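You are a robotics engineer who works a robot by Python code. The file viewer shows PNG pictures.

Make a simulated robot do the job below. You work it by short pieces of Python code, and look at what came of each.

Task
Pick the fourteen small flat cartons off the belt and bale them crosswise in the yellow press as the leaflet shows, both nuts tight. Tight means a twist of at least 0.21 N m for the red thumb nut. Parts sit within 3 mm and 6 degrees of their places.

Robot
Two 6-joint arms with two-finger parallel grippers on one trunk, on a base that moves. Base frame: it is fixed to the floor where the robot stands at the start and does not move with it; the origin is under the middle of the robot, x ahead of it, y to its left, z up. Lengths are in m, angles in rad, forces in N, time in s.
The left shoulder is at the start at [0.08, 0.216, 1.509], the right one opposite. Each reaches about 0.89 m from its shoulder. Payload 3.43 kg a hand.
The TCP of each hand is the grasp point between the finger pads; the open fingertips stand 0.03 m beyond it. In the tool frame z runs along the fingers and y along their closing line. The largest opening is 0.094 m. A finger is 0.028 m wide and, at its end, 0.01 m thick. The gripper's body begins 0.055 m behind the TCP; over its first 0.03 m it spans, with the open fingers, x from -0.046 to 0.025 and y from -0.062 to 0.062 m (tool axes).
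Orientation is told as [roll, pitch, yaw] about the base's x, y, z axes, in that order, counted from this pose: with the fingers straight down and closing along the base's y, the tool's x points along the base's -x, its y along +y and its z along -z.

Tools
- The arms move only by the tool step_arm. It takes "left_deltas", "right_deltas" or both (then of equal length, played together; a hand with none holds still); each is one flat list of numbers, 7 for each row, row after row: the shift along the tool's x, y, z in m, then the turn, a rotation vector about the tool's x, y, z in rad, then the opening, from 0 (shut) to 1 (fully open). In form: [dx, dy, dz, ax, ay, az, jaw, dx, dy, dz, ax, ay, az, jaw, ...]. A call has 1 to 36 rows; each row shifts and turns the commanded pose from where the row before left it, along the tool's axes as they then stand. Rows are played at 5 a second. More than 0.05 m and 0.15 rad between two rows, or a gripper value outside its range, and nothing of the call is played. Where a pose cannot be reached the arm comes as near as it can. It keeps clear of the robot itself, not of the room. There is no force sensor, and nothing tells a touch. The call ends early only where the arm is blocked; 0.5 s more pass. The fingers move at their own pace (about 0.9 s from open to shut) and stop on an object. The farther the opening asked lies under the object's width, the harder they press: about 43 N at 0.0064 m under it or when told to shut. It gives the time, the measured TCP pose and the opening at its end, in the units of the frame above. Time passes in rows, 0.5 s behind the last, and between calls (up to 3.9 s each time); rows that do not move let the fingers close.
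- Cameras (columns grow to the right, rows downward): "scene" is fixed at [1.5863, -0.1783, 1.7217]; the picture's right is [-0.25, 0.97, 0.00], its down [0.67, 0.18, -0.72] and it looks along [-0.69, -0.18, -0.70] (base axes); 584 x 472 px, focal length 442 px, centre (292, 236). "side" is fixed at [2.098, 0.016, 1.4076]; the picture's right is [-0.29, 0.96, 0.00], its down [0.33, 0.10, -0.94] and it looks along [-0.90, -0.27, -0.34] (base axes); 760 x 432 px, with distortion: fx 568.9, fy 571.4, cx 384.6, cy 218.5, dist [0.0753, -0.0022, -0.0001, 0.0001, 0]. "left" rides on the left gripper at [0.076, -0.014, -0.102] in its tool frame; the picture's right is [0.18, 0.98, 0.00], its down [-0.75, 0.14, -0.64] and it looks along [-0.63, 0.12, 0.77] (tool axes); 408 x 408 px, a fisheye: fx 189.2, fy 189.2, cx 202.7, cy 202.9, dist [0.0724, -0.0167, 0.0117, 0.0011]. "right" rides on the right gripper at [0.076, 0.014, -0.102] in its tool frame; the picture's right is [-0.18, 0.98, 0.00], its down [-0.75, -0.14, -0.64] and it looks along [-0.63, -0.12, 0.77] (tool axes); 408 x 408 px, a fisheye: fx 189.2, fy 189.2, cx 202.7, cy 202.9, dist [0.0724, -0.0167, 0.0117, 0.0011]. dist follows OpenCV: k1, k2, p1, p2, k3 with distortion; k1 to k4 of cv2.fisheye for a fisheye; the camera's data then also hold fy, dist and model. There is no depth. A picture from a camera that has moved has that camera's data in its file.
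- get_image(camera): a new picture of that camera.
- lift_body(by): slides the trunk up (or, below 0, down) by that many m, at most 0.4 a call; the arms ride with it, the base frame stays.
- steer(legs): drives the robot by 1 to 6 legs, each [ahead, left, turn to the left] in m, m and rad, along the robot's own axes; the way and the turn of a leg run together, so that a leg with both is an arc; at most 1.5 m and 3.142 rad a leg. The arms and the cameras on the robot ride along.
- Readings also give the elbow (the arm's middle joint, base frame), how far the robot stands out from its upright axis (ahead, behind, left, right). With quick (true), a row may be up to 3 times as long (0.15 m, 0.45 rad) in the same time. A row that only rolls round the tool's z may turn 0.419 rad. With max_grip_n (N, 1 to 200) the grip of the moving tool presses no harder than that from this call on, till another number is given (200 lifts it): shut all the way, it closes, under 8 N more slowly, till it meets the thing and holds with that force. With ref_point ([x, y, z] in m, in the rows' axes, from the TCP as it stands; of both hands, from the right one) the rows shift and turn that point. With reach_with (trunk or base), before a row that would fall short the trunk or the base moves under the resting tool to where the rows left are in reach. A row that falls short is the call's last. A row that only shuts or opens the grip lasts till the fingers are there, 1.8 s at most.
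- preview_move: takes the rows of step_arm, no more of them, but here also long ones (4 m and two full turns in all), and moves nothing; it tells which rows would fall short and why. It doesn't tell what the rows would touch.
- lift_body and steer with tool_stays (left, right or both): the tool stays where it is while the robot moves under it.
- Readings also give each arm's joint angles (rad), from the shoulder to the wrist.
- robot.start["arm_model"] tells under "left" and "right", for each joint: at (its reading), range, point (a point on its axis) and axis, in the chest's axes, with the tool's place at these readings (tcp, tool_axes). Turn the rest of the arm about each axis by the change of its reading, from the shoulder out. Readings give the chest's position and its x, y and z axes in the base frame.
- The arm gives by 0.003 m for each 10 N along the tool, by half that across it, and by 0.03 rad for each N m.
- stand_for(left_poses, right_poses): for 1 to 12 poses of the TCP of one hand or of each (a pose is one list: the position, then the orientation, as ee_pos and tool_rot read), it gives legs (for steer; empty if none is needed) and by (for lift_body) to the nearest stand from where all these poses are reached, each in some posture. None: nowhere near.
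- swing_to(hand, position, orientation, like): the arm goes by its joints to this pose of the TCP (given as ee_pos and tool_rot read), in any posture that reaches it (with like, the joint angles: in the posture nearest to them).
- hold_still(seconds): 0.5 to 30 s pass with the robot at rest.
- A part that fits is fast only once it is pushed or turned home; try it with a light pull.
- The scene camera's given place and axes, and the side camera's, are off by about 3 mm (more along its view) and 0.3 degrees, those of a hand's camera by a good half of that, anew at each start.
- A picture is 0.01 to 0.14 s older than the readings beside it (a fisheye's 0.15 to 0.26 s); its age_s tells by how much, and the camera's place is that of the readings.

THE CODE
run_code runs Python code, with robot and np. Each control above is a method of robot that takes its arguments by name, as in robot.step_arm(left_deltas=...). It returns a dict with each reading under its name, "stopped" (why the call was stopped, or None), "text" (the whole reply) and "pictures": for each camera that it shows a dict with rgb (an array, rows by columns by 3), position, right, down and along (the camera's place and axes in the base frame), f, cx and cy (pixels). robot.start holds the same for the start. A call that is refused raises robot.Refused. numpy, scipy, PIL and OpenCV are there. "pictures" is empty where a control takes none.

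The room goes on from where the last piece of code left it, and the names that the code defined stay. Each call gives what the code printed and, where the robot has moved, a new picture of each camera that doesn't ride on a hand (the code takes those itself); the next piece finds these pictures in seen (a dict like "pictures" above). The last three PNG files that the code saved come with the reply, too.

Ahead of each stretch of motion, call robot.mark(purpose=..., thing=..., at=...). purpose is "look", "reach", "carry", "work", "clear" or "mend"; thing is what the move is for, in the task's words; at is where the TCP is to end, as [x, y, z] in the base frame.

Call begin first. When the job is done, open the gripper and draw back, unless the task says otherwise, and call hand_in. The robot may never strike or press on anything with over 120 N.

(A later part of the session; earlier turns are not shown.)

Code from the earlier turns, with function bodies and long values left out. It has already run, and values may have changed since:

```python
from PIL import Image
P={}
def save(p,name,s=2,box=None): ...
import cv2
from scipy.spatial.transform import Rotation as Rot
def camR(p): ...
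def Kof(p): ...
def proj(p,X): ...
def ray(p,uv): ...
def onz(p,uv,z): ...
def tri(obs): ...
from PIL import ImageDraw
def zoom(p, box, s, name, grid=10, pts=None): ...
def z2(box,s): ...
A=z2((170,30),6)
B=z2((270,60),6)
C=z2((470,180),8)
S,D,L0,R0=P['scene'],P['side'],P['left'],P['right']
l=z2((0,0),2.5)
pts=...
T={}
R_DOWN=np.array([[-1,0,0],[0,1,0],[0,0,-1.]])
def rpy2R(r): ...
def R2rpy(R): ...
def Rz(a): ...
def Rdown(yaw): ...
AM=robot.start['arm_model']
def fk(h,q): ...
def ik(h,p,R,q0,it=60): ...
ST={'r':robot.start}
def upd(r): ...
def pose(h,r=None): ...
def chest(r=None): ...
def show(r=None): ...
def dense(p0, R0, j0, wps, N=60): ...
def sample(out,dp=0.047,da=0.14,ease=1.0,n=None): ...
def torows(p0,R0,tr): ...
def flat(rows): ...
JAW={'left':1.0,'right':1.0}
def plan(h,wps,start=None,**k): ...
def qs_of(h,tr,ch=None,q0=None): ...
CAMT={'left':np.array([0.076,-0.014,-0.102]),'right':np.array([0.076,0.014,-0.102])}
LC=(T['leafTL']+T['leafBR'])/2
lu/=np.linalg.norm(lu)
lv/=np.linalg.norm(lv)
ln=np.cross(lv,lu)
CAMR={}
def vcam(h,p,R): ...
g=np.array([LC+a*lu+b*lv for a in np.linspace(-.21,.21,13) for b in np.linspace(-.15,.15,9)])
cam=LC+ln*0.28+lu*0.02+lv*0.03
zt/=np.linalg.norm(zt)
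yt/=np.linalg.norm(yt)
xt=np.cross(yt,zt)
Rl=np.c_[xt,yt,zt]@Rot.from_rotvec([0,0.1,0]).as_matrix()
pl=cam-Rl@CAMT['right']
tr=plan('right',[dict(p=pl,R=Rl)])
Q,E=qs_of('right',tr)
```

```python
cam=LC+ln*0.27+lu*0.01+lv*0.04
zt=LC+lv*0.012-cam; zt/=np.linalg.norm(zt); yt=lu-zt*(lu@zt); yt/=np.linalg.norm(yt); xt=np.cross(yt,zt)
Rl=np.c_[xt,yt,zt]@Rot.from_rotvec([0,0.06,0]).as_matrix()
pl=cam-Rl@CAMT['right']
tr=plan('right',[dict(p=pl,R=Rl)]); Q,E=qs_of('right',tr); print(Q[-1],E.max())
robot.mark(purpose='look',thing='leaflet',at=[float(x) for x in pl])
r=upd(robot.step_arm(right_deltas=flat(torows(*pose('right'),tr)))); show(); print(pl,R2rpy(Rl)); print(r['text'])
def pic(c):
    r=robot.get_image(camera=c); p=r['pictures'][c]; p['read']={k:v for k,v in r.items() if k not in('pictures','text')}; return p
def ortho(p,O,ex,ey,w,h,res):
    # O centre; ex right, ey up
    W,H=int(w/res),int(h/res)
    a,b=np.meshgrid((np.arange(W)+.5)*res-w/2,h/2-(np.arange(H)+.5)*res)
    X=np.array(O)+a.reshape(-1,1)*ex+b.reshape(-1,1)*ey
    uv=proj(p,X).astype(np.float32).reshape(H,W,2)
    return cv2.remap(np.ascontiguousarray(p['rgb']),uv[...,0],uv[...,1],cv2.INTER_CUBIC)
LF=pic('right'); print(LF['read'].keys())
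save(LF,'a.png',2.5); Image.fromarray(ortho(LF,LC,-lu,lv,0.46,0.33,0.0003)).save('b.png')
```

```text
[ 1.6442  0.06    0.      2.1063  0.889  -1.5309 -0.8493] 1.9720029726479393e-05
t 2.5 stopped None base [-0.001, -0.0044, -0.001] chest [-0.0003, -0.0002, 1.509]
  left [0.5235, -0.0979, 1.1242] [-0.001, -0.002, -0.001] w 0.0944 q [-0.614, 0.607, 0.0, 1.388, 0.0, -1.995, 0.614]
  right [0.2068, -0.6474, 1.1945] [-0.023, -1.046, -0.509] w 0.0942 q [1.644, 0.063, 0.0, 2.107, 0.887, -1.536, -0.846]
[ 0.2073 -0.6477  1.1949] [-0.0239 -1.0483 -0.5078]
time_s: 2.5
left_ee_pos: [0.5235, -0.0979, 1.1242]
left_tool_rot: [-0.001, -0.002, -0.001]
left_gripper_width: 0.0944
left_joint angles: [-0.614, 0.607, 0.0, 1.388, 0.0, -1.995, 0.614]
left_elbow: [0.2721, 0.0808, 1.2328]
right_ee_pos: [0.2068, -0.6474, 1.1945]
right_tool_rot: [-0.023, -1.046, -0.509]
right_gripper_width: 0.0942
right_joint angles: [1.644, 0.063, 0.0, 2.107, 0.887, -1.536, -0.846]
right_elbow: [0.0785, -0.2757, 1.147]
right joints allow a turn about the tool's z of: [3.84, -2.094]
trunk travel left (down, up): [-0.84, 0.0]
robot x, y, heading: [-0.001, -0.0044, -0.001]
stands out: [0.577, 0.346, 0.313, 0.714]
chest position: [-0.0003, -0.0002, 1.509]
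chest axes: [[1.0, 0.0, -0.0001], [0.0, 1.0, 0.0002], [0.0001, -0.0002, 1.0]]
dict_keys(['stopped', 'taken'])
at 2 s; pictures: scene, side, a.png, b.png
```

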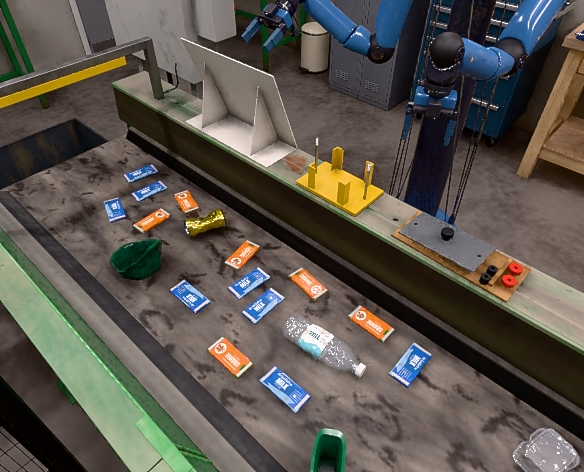

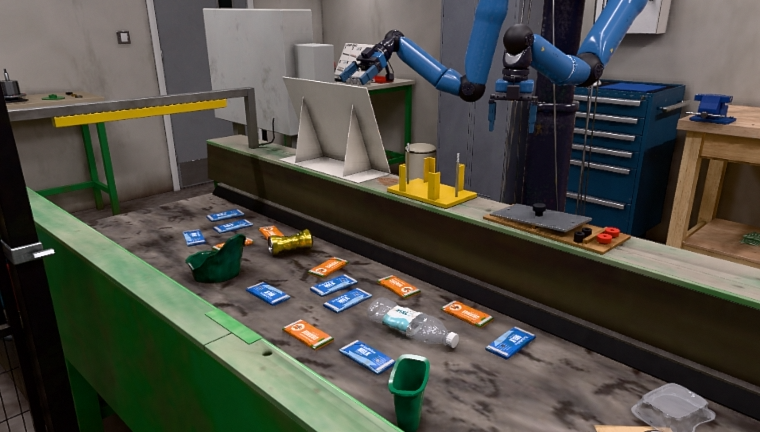

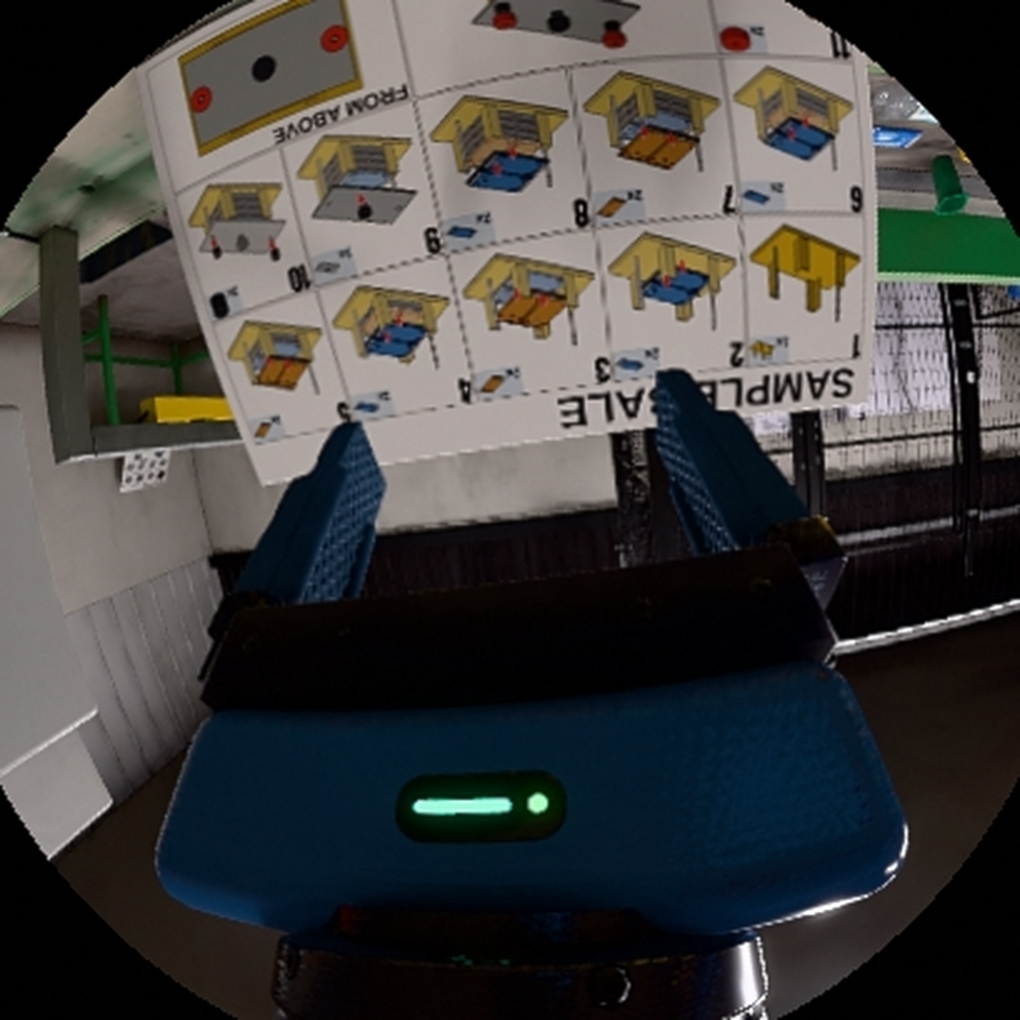

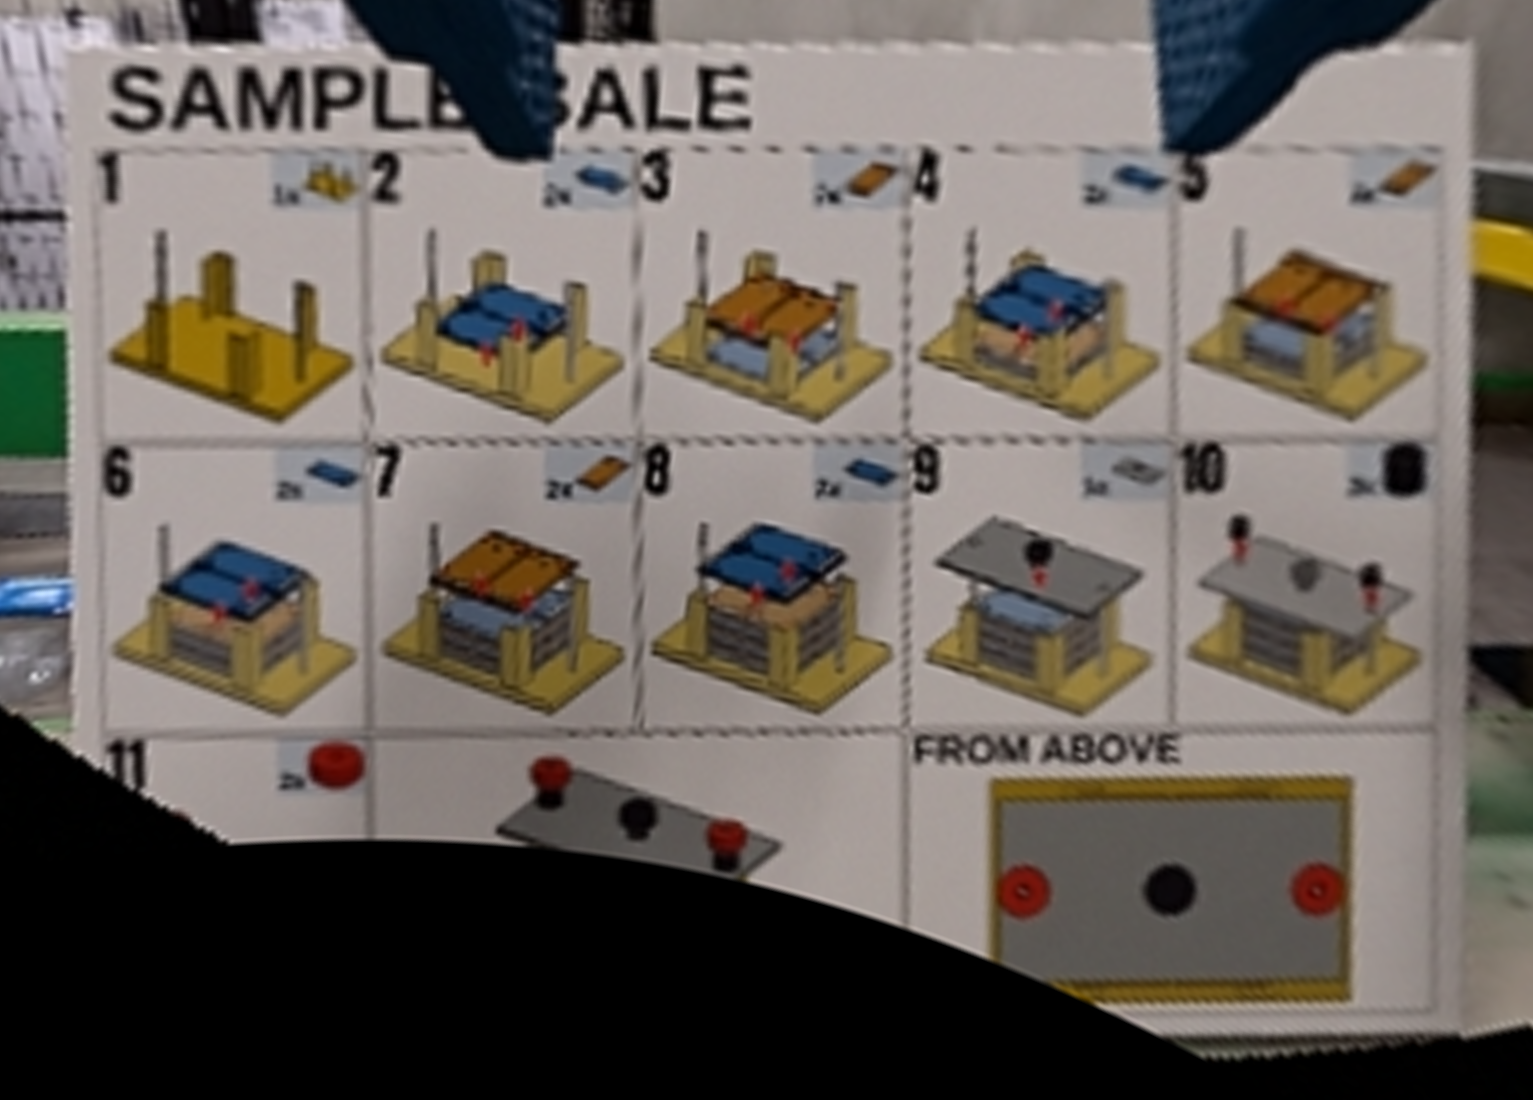

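```python
def picn(c,n=4):
    ps=[pic(c) for _ in range(n)]; p=ps[0]; p['rgb']=np.mean([q['rgb'] for q in ps],0).round().astype(np.uint8); return p
LF=picn('right',6); print(LF['read'])
def enh(a,g=1.5): return np.clip(a.astype(float)*g,0,255).astype(np.uint8)
Image.fromarray(enh(ortho(R0,LC-0.06*lv+0.08*lu,-lu,lv,0.3,0.2,0.00022),1.3)).save('a.png')
Image.fromarray(enh(ortho(LF,LC+0.035*lv+0.08*lu,-lu,lv,0.25,0.18,0.00017),1.4)).save('b.png')
Image.fromarray(enh(ortho(LF,LC-0.015*lv-0.11*lu,-lu,lv,0.2,0.27,0.0002),1.4)).save('c.png')
```

```text
{'stopped': None, 'taken': ''}
at 2 s; pictures: a.png, b.png, c.png
```

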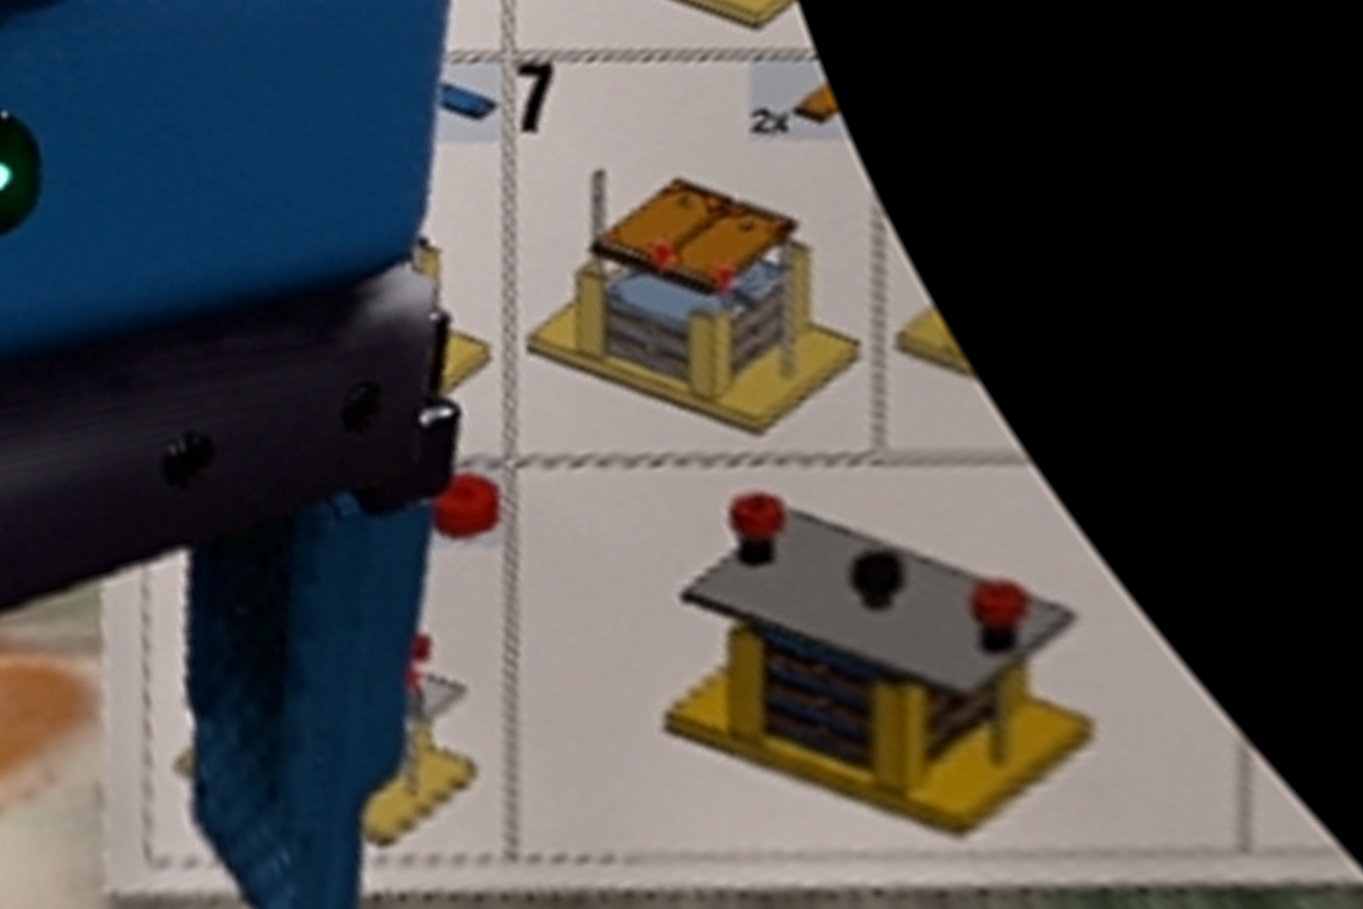

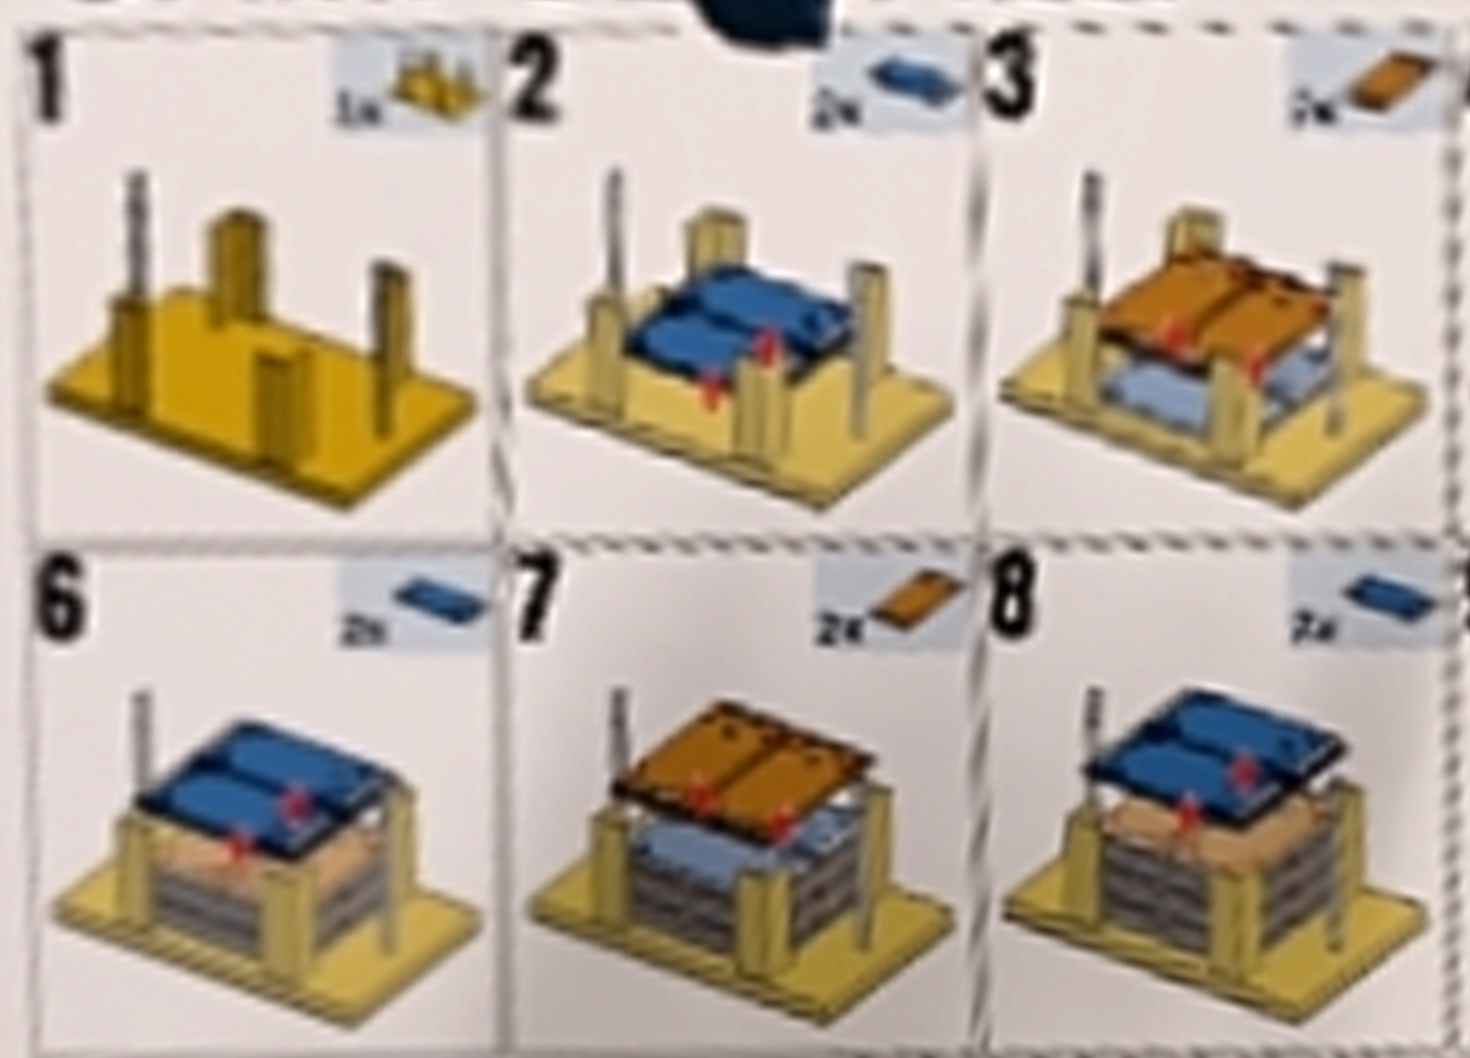

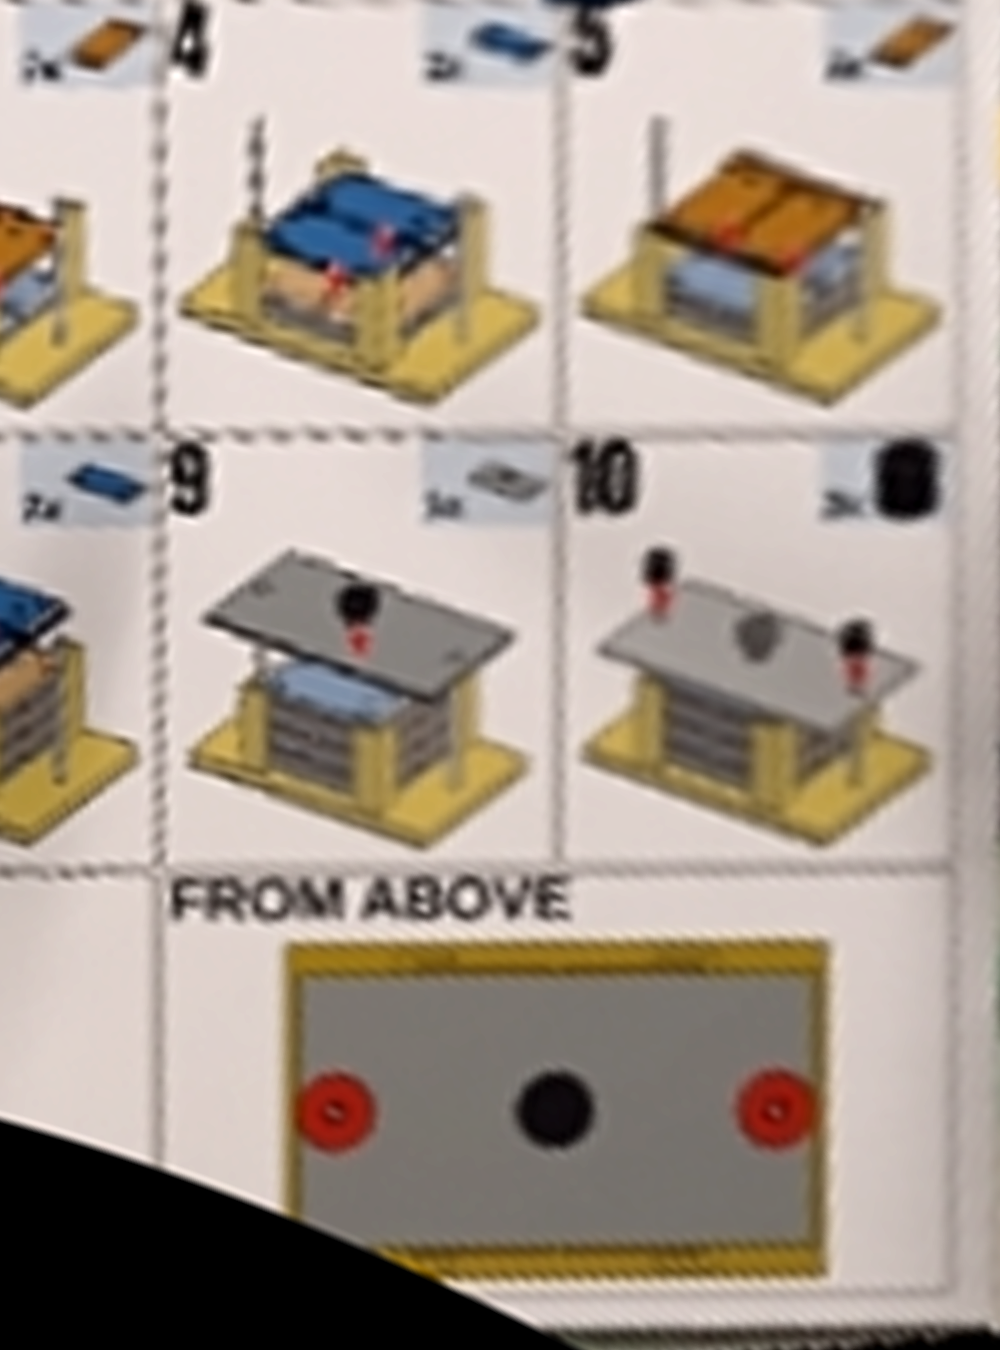

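```python
S=picn('scene',6); D=picn('side',6); L0n=picn('left',6)
e1=onz(S,[l(283,215),l(1459,880)],0.903); print(e1); d=e1[1]-e1[0]; print(np.degrees(np.arctan2(d[1],d[0])))
e2=onz(S,[l(760,380),l(1459,730)],0.903); print(e2); d=e2[1]-e2[0]; print(np.degrees(np.arctan2(d[1],d[0])))
TH=np.radians(-28.0); N_=np.array([np.cos(TH),np.sin(TH),0]); U_=np.array([-np.sin(TH),np.cos(TH),0]); Z_=np.array([0,0,1.])
def B2W(n,u,z): return n*N_+u*U_+z*Z_
def W2B(p): p=np.array(p); return np.stack([p@N_,p@U_,p@Z_],-1)
def omap(p,n,u,z,w,h,res,name,grid=0.05,g=1.0,pts=None,lines=None):
    # picture: up = +n, right = -u (as the robot sees it)
    im=Image.fromarray(enh(ortho(p,B2W(n,u,z),-U_,N_,w,h,res),g)); d=ImageDraw.Draw(im)
    f=lambda nn,uu:((u+w/2-uu)/res,(n+h/2-nn)/res)
    if grid:
        for k in range(int(np.ceil((u-w/2)/grid)),int(np.floor((u+w/2)/grid))+1):
            X=f(0,k*grid)[0]; d.line([X,0,X,8],fill=(255,255,0)); d.text((X+2,8),'%.3g'%(k*grid),fill=(255,255,0))
        for k in range(int(np.ceil((n-h/2)/grid)),int(np.floor((n+h/2)/grid))+1):
            Y=f(k*grid,0)[1]; d.line([0,Y,8,Y],fill=(255,255,0)); d.text((10,Y-5),'%.3g'%(k*grid),fill=(255,255,0))
    for q in (pts if pts is not None else []):
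        X,Y=f(q[0],q[1]); d.line([X-6,Y,X+6,Y],fill=(255,0,255)); d.line([X,Y-6,X,Y+6],fill=(255,0,255))
    for ln_ in (lines or []):
        d.line([f(q[0],q[1]) for q in ln_],fill=(0,255,0))
    if name: im.save(name)
    return im
omap(S,1.0,-0.15,0.706,1.6,0.8,0.001,'a.png',0.1)
omap(L0n,0.62,0.1,0.914,0.6,0.3,0.0004,'b.png')
omap(R0,0.35,-0.2,0.0,2.0,1.4,0.0015,'c.png',0.1,1.5)
for k,v in T.items(): print(k,W2B(v))
print(W2B(e1),W2B(e2))
```

```text
[[ 0.1035 -1.3256  0.903 ]
 [ 0.952   0.285   0.903 ]]
62.221091600150054
[[ 0.3738 -0.4576  0.903 ]
 [ 0.7784  0.3174  0.903 ]]
62.42702626795103
leafTL [ 0.6518 -0.6751  1.188 ]
leafTR [ 0.6547 -0.2524  1.1899]
leafBR [ 0.5484 -0.2585  0.9068]
standback [ 0.6918 -0.257   0.9048]
standback2 [ 0.6906 -0.6764  0.9035]
pc1 [ 0.6915 -0.1324  0.9148]
pc2 [0.6904 0.0899 0.9144]
pc3 [0.5491 0.0888 0.9139]
pc4 [ 0.5536 -0.1319  0.9152]
rod1top [ 0.6265 -0.1107  1.0425]
rod1bot [ 0.6217 -0.1128  0.916 ]
rod2top [0.6281 0.0739 1.0429]
rod2bot [0.6207 0.0696 0.9155]
knob [0.6166 0.3208 0.9484]
hole1 [0.614  0.2341 0.9167]
hole2 [0.6244 0.4166 0.9306]
nut1 [0.6456 0.5039 0.9277]
nut2 [0.5993 0.5004 0.929 ]
sp1 [0.6761 0.4598 0.9303]
sp2 [0.6396 0.4597 0.9297]
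[[ 0.7137 -1.1219  0.903 ]
 [ 0.7067  0.6986  0.903 ]] [[ 0.5448 -0.2285  0.903 ]
 [ 0.5383  0.6457  0.903 ]]
at 2 s; pictures: a.png, b.png, c.png
```

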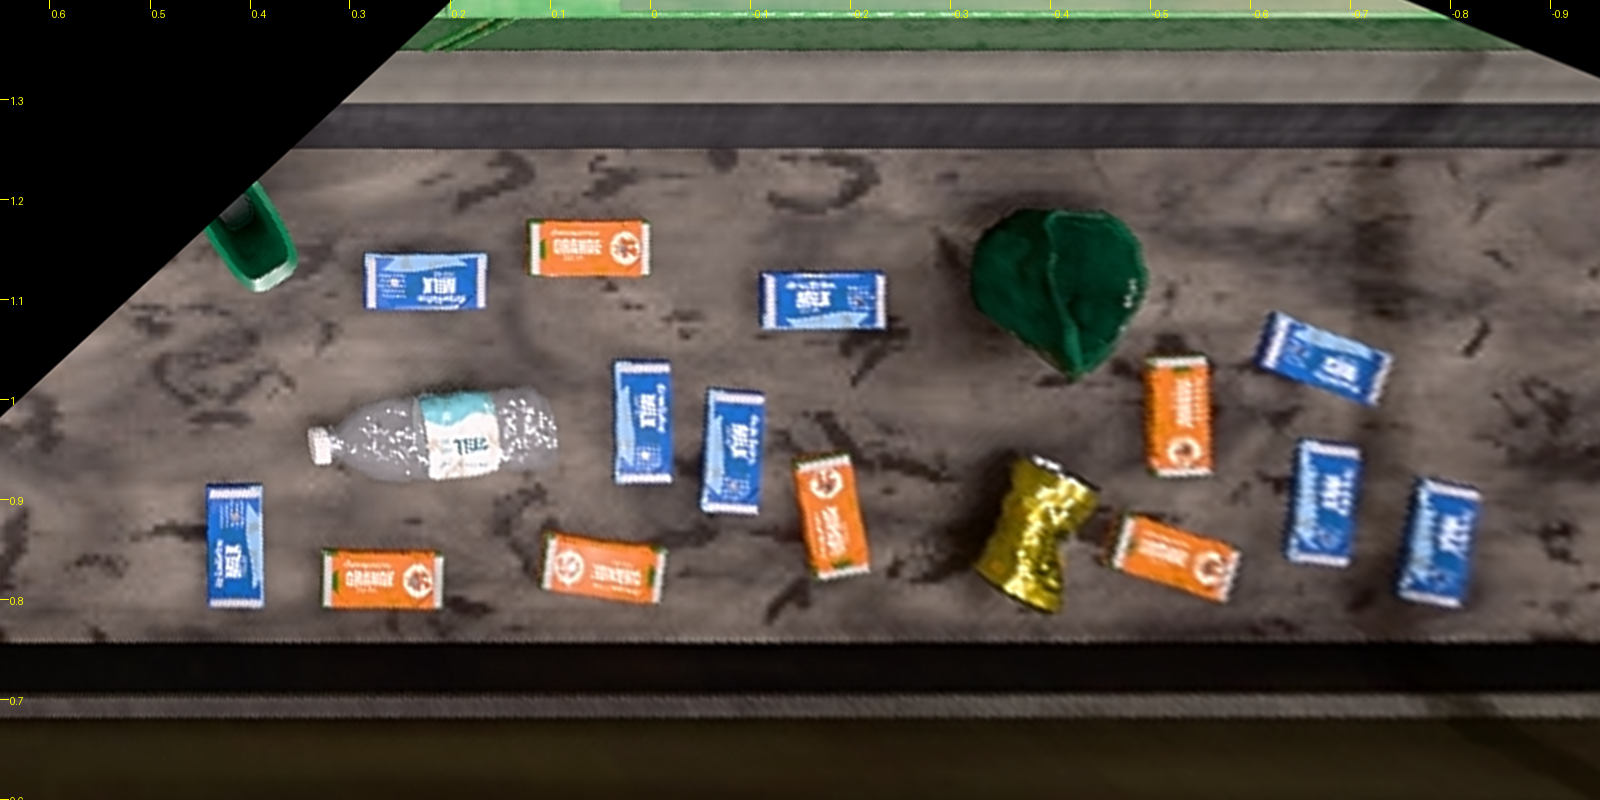

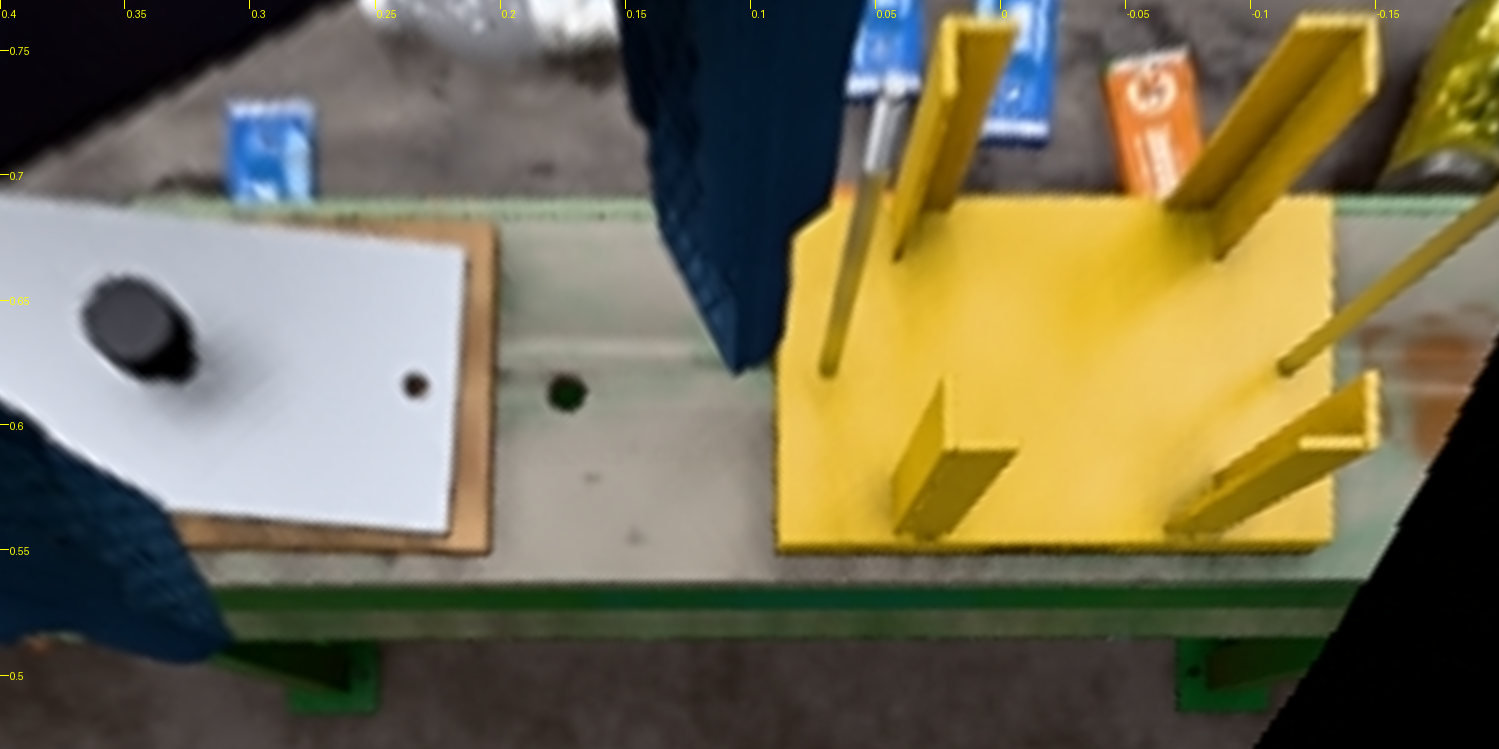

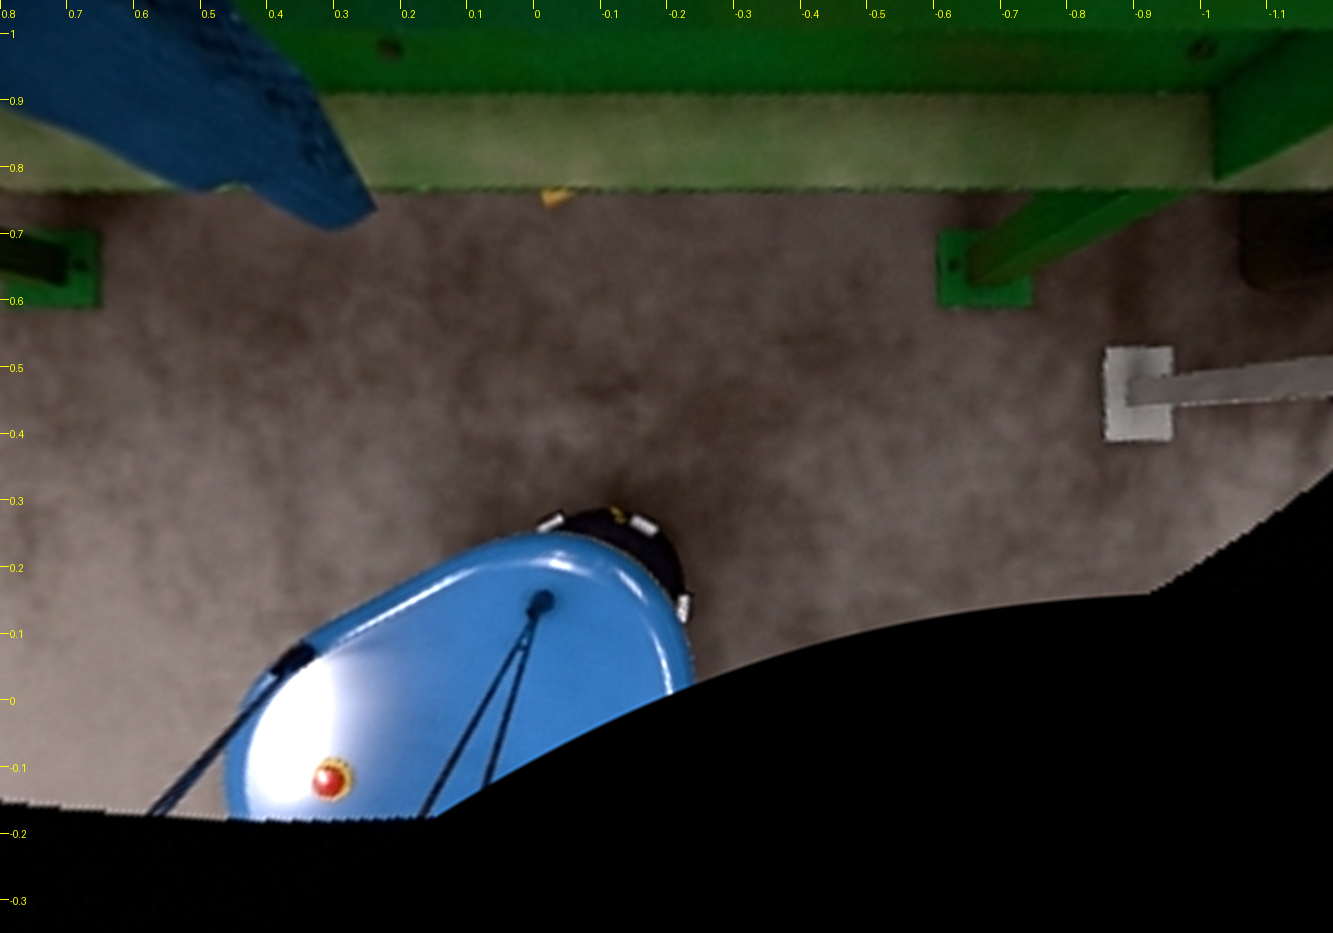

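```python
zoom(S,(370,0,584,250),5,'a.png',20); zoom(D,(440,0,700,240),5,'b.png',20); zoom(L0n,(160,0,320,60),8,'c.png')
CART={'B1':(0.855,0.415,0),'O1':(0.822,0.267,90),'B2':(1.119,0.225,90),'O2':(1.152,0.062,90),'O3':(0.832,0.047,85),'B3':(0.978,0.008,0),'B4':(0.948,-0.083,-2),'B5':(1.1,-0.172,90),'O4':(0.884,-0.182,10),'O5':(0.984,-0.528,2),'O6':(0.843,-0.526,75),'B6':(1.042,-0.675,72),'B7':(0.898,-0.674,-6),'B8':(0.857,-0.79,-10)}
def pz(n,u,z,a): return [float(x) for x in B2W(n,u,z)]+[0,0,float(TH+np.radians(a))]
for hand in('left','right'):
  for k in['O2','B2','B5','B6']:
    n,u,a=CART[k]
    r=robot.stand_for(**{hand+'_poses':[pz(n,u,0.73,a),pz(0.62,-0.02,1.1,0)]}); print(hand,k,{a:b for a,b in r.items() if a not in('pictures',)} if r else r)
```

```text
left O2 {'stopped': None, 'text': 'legs: None\nby: None', 'legs': None, 'by': None}
left B2 {'stopped': None, 'text': 'legs: None\nby: None', 'legs': None, 'by': None}
left B5 {'stopped': None, 'text': 'legs: None\nby: None', 'legs': None, 'by': None}
left B6 {'stopped': None, 'text': 'legs: None\nby: None', 'legs': None, 'by': None}
right O2 {'stopped': None, 'text': 'legs: None\nby: None', 'legs': None, 'by': None}
right B2 {'stopped': None, 'text': 'legs: None\nby: None', 'legs': None, 'by': None}
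right B5 {'stopped': None, 'text': 'legs: None\nby: None', 'legs': None, 'by': None}
right B6 {'stopped': None, 'text': 'legs: None\nby: None', 'legs': None, 'by': None}
at 2 s; pictures: scene, side, a.png, b.png, c.png
```

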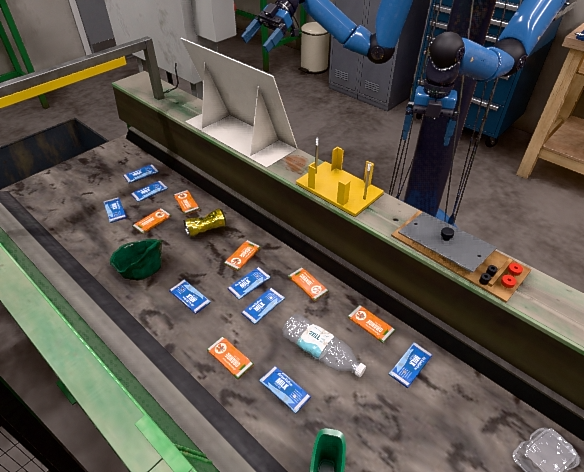

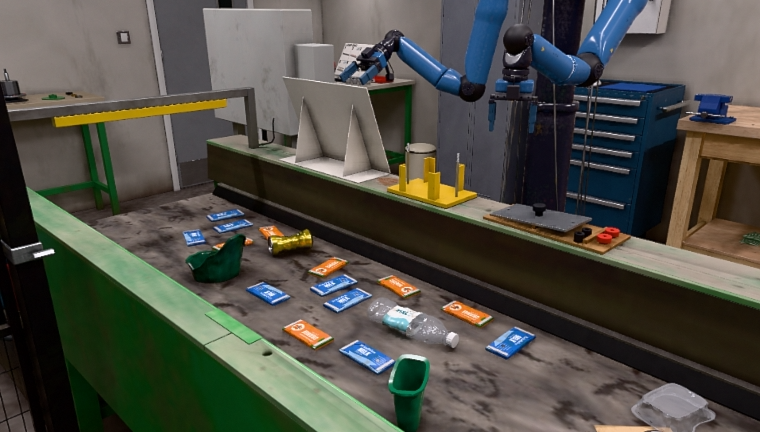

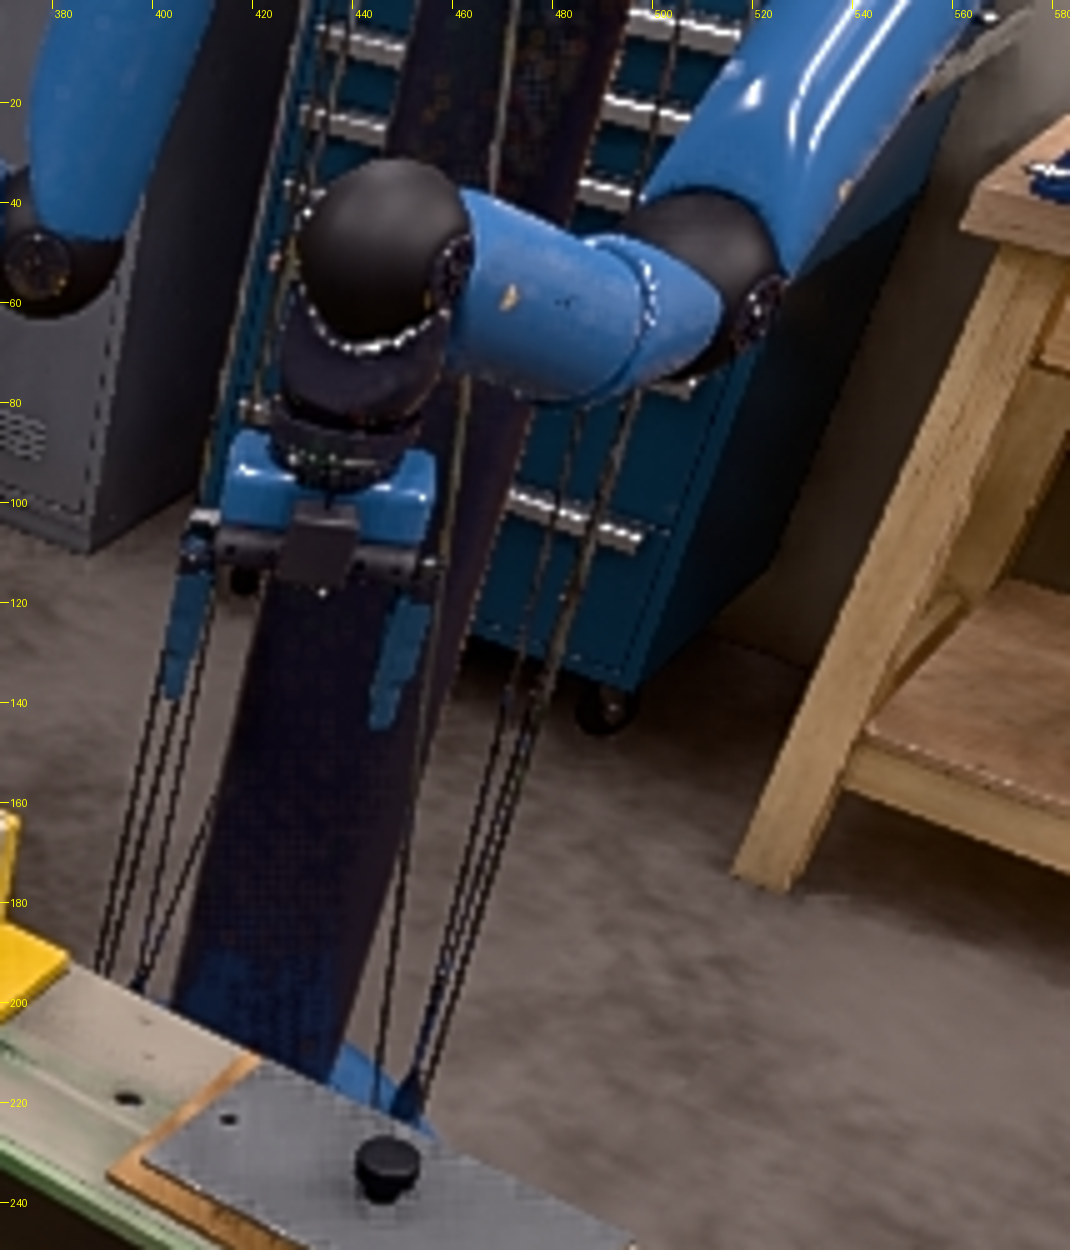

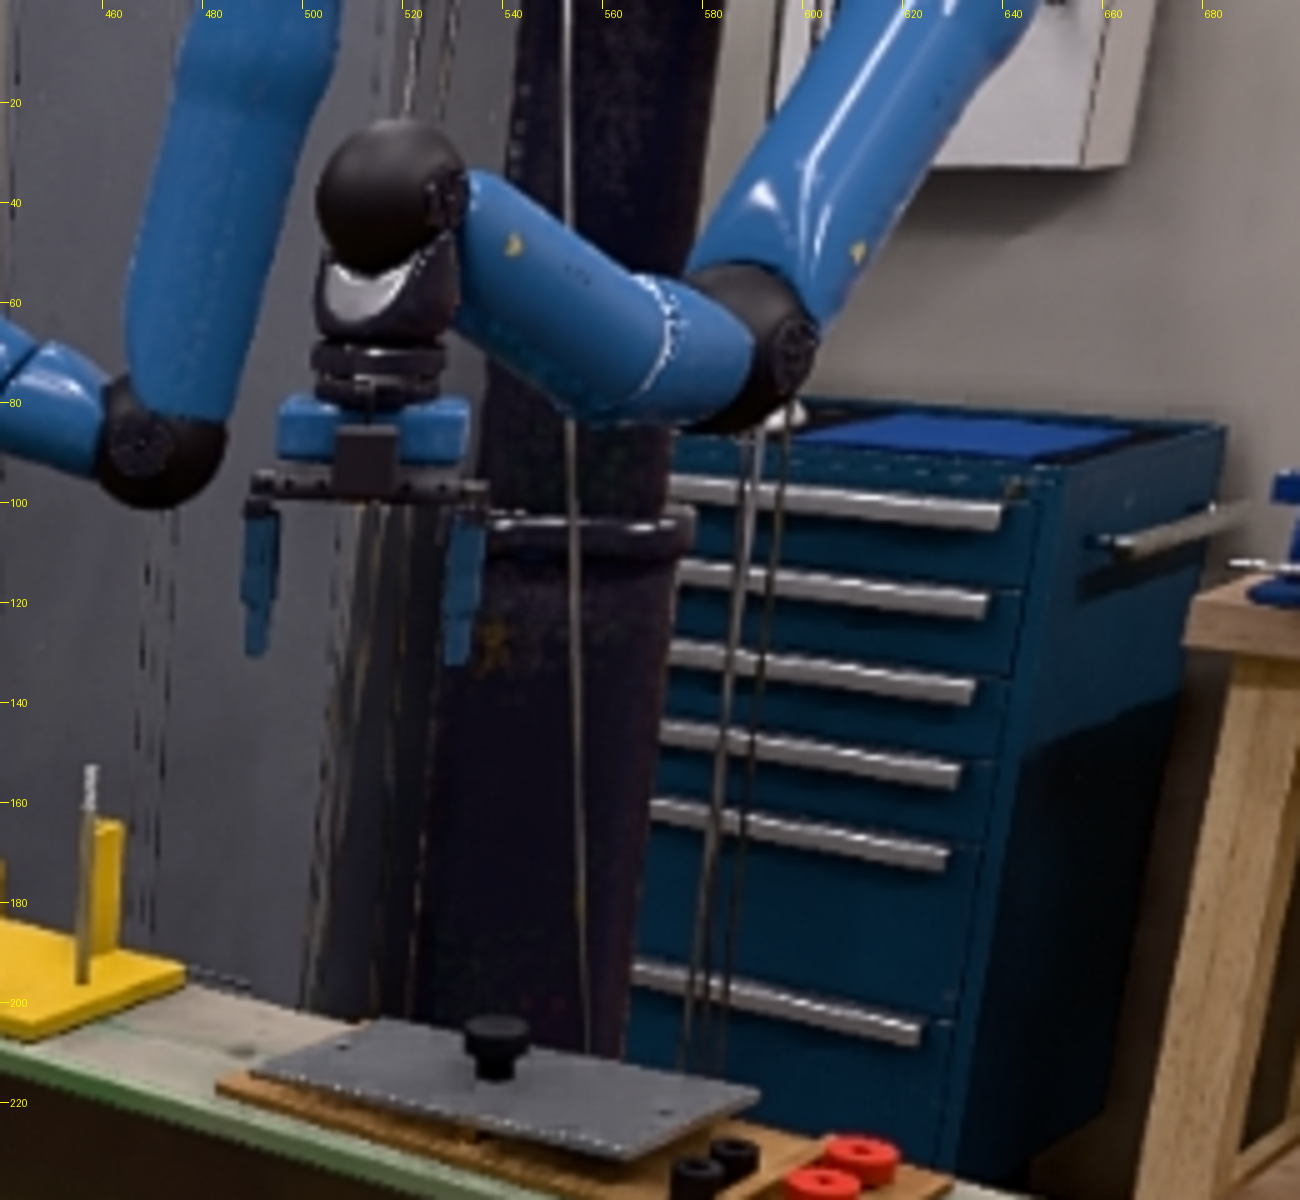

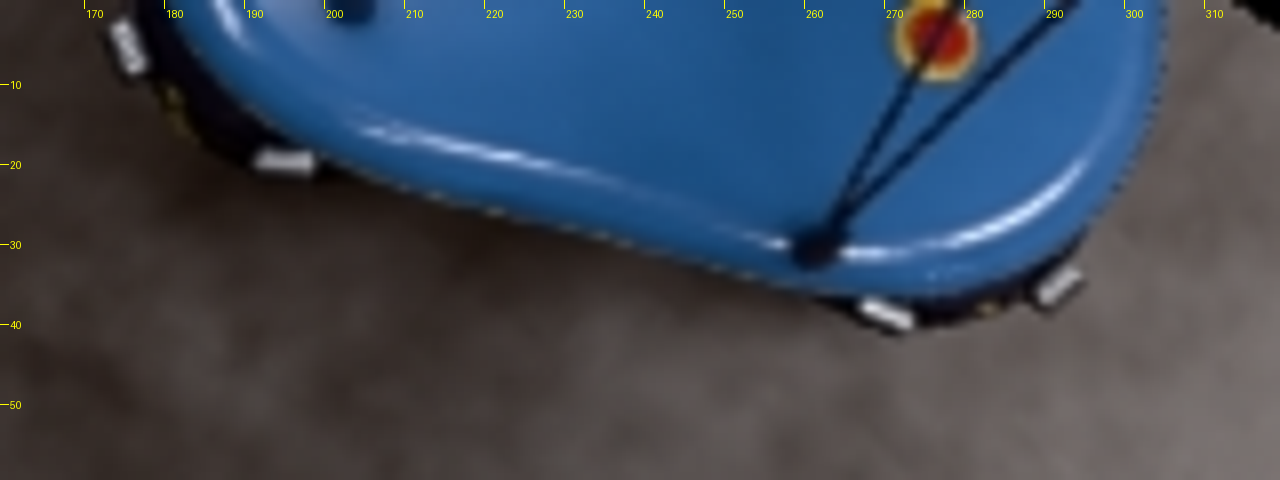

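```python
aL,e=tri([(L0,(261.3,30.5)),(R0,l(820,143))]); print(aL,e)
aR,e=tri([(L0,(203,0)),(R0,l(665,97))]); print(aR,e)
# front-left wire: planes from scene and side
a_=z2((370,0),5); b_=z2((440,0),5)
def plane(p,u1,u2):
    d=ray(p,[u1,u2]); n=np.cross(d[0],d[1]); n/=np.linalg.norm(n); return n,n@p['position']
pls=[plane(S,a_(378,1100),a_(510,10)),plane(D,b_(590,1050),b_(568,10)),plane(R0,l(820,143),l(920,105))]
for z in(0.4,0.6,0.9,1.2,1.4):
    A_=np.array([p[0][:2] for p in pls]); b=np.array([p[1]-p[0][2]*z for p in pls]); print(z,np.linalg.lstsq(A_[:2],b[:2],rcond=None)[0],np.linalg.lstsq(A_,b,rcond=None)[0])
for hand in('left','right'):
  for k in['O2','B2','B5','B6','O5','B8']:
    n,u,a=CART[k]
    r=robot.stand_for(**{hand+'_poses':[pz(n,u,0.73,a)]}); 
    if r['legs']:
        print(hand,k,r['legs'],r['by'],W2B([r['legs'][0][0],r['legs'][0][1],0]))
    else: print(hand,k,r['text'])
```

```text
[0.2259 0.1009 0.2901] [0.27, 0.28]
[ 0.153  -0.1654  0.2851] [0.69, 0.73]
0.4 [0.1997 0.0968] [0.2007 0.0968]
0.6 [0.1605 0.0704] [0.1633 0.0704]
0.9 [0.1017 0.0309] [0.1072 0.0308]
1.2 [ 0.0429 -0.0086] [ 0.0511 -0.0088]
1.4 [ 0.0037 -0.035 ] [ 0.0136 -0.0351]
left O2 [[0.3, -0.225, 0.0], [0.0, 0.0, -1.571]] -0.4 [ 0.3705 -0.0578  0.    ]
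left B2 [[0.375, -0.075, 0.0], [0.0, 0.0, -1.047]] -0.4 [0.3663 0.1098 0.    ]
left B5 [[0.225, -0.375, 0.0], [0.0, 0.0, -1.047]] -0.4 [ 0.3747 -0.2255  0.    ]
left B6 [[0.0, -0.6, 0.0], [0.0, 0.0, -1.571]] -0.4 [ 0.2817 -0.5298  0.    ]
left O5 [[0.15, -0.45, 0.0], [0.0, 0.0, -1.571]] -0.3 [ 0.3437 -0.3269  0.    ]
left B8 [[0.0, -0.6, 0.0], [0.0, 0.0, -1.571]] -0.3 [ 0.2817 -0.5298  0.    ]
right O2 [[0.375, -0.075, 0.0], [0.0, 0.0, 0.524]] -0.4 [0.3663 0.1098 0.    ]
right B2 [[0.45, 0.075, 0.0], [0.0, 0.0, 0.262]] -0.4 [0.3621 0.2775 0.    ]
right B5 [[0.3, -0.225, 0.0]] -0.4 [ 0.3705 -0.0578  0.    ]
right B6 [[0.15, -0.525, 0.0], [0.0, 0.0, 0.262]] -0.3 [ 0.3789 -0.3931  0.    ]
right O5 [[0.225, -0.375, 0.0]] -0.3 [ 0.3747 -0.2255  0.    ]
right B8 [[0.15, -0.45, 0.0]] -0.3 [ 0.3437 -0.3269  0.    ]
at 2 s; pictures: scene, side
```

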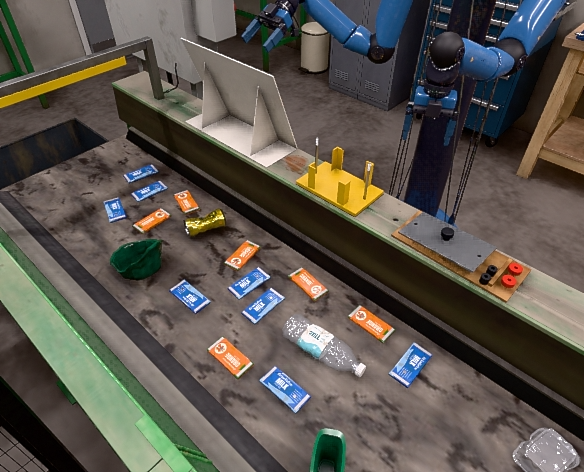

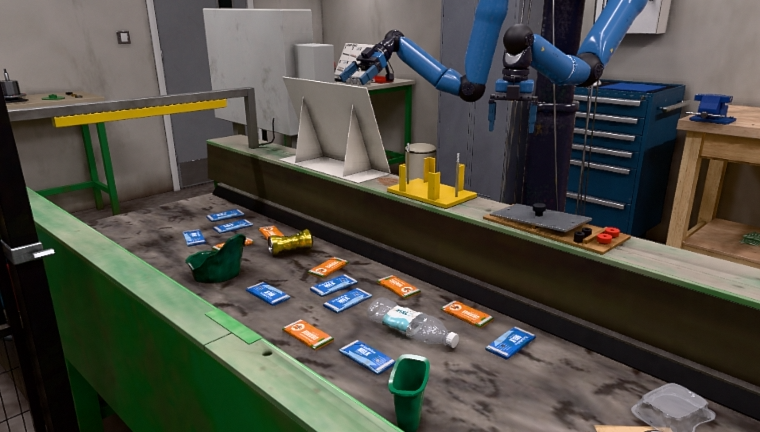

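```python
zoom(S,(230,0,330,70),12,'a.png',10); zoom(D,(320,15,430,100),12,'b.png',10)
zoom(D,(170,0,380,190),6,'c.png',10)
```

```text
at 2 s; pictures: a.png, b.png, c.png
```

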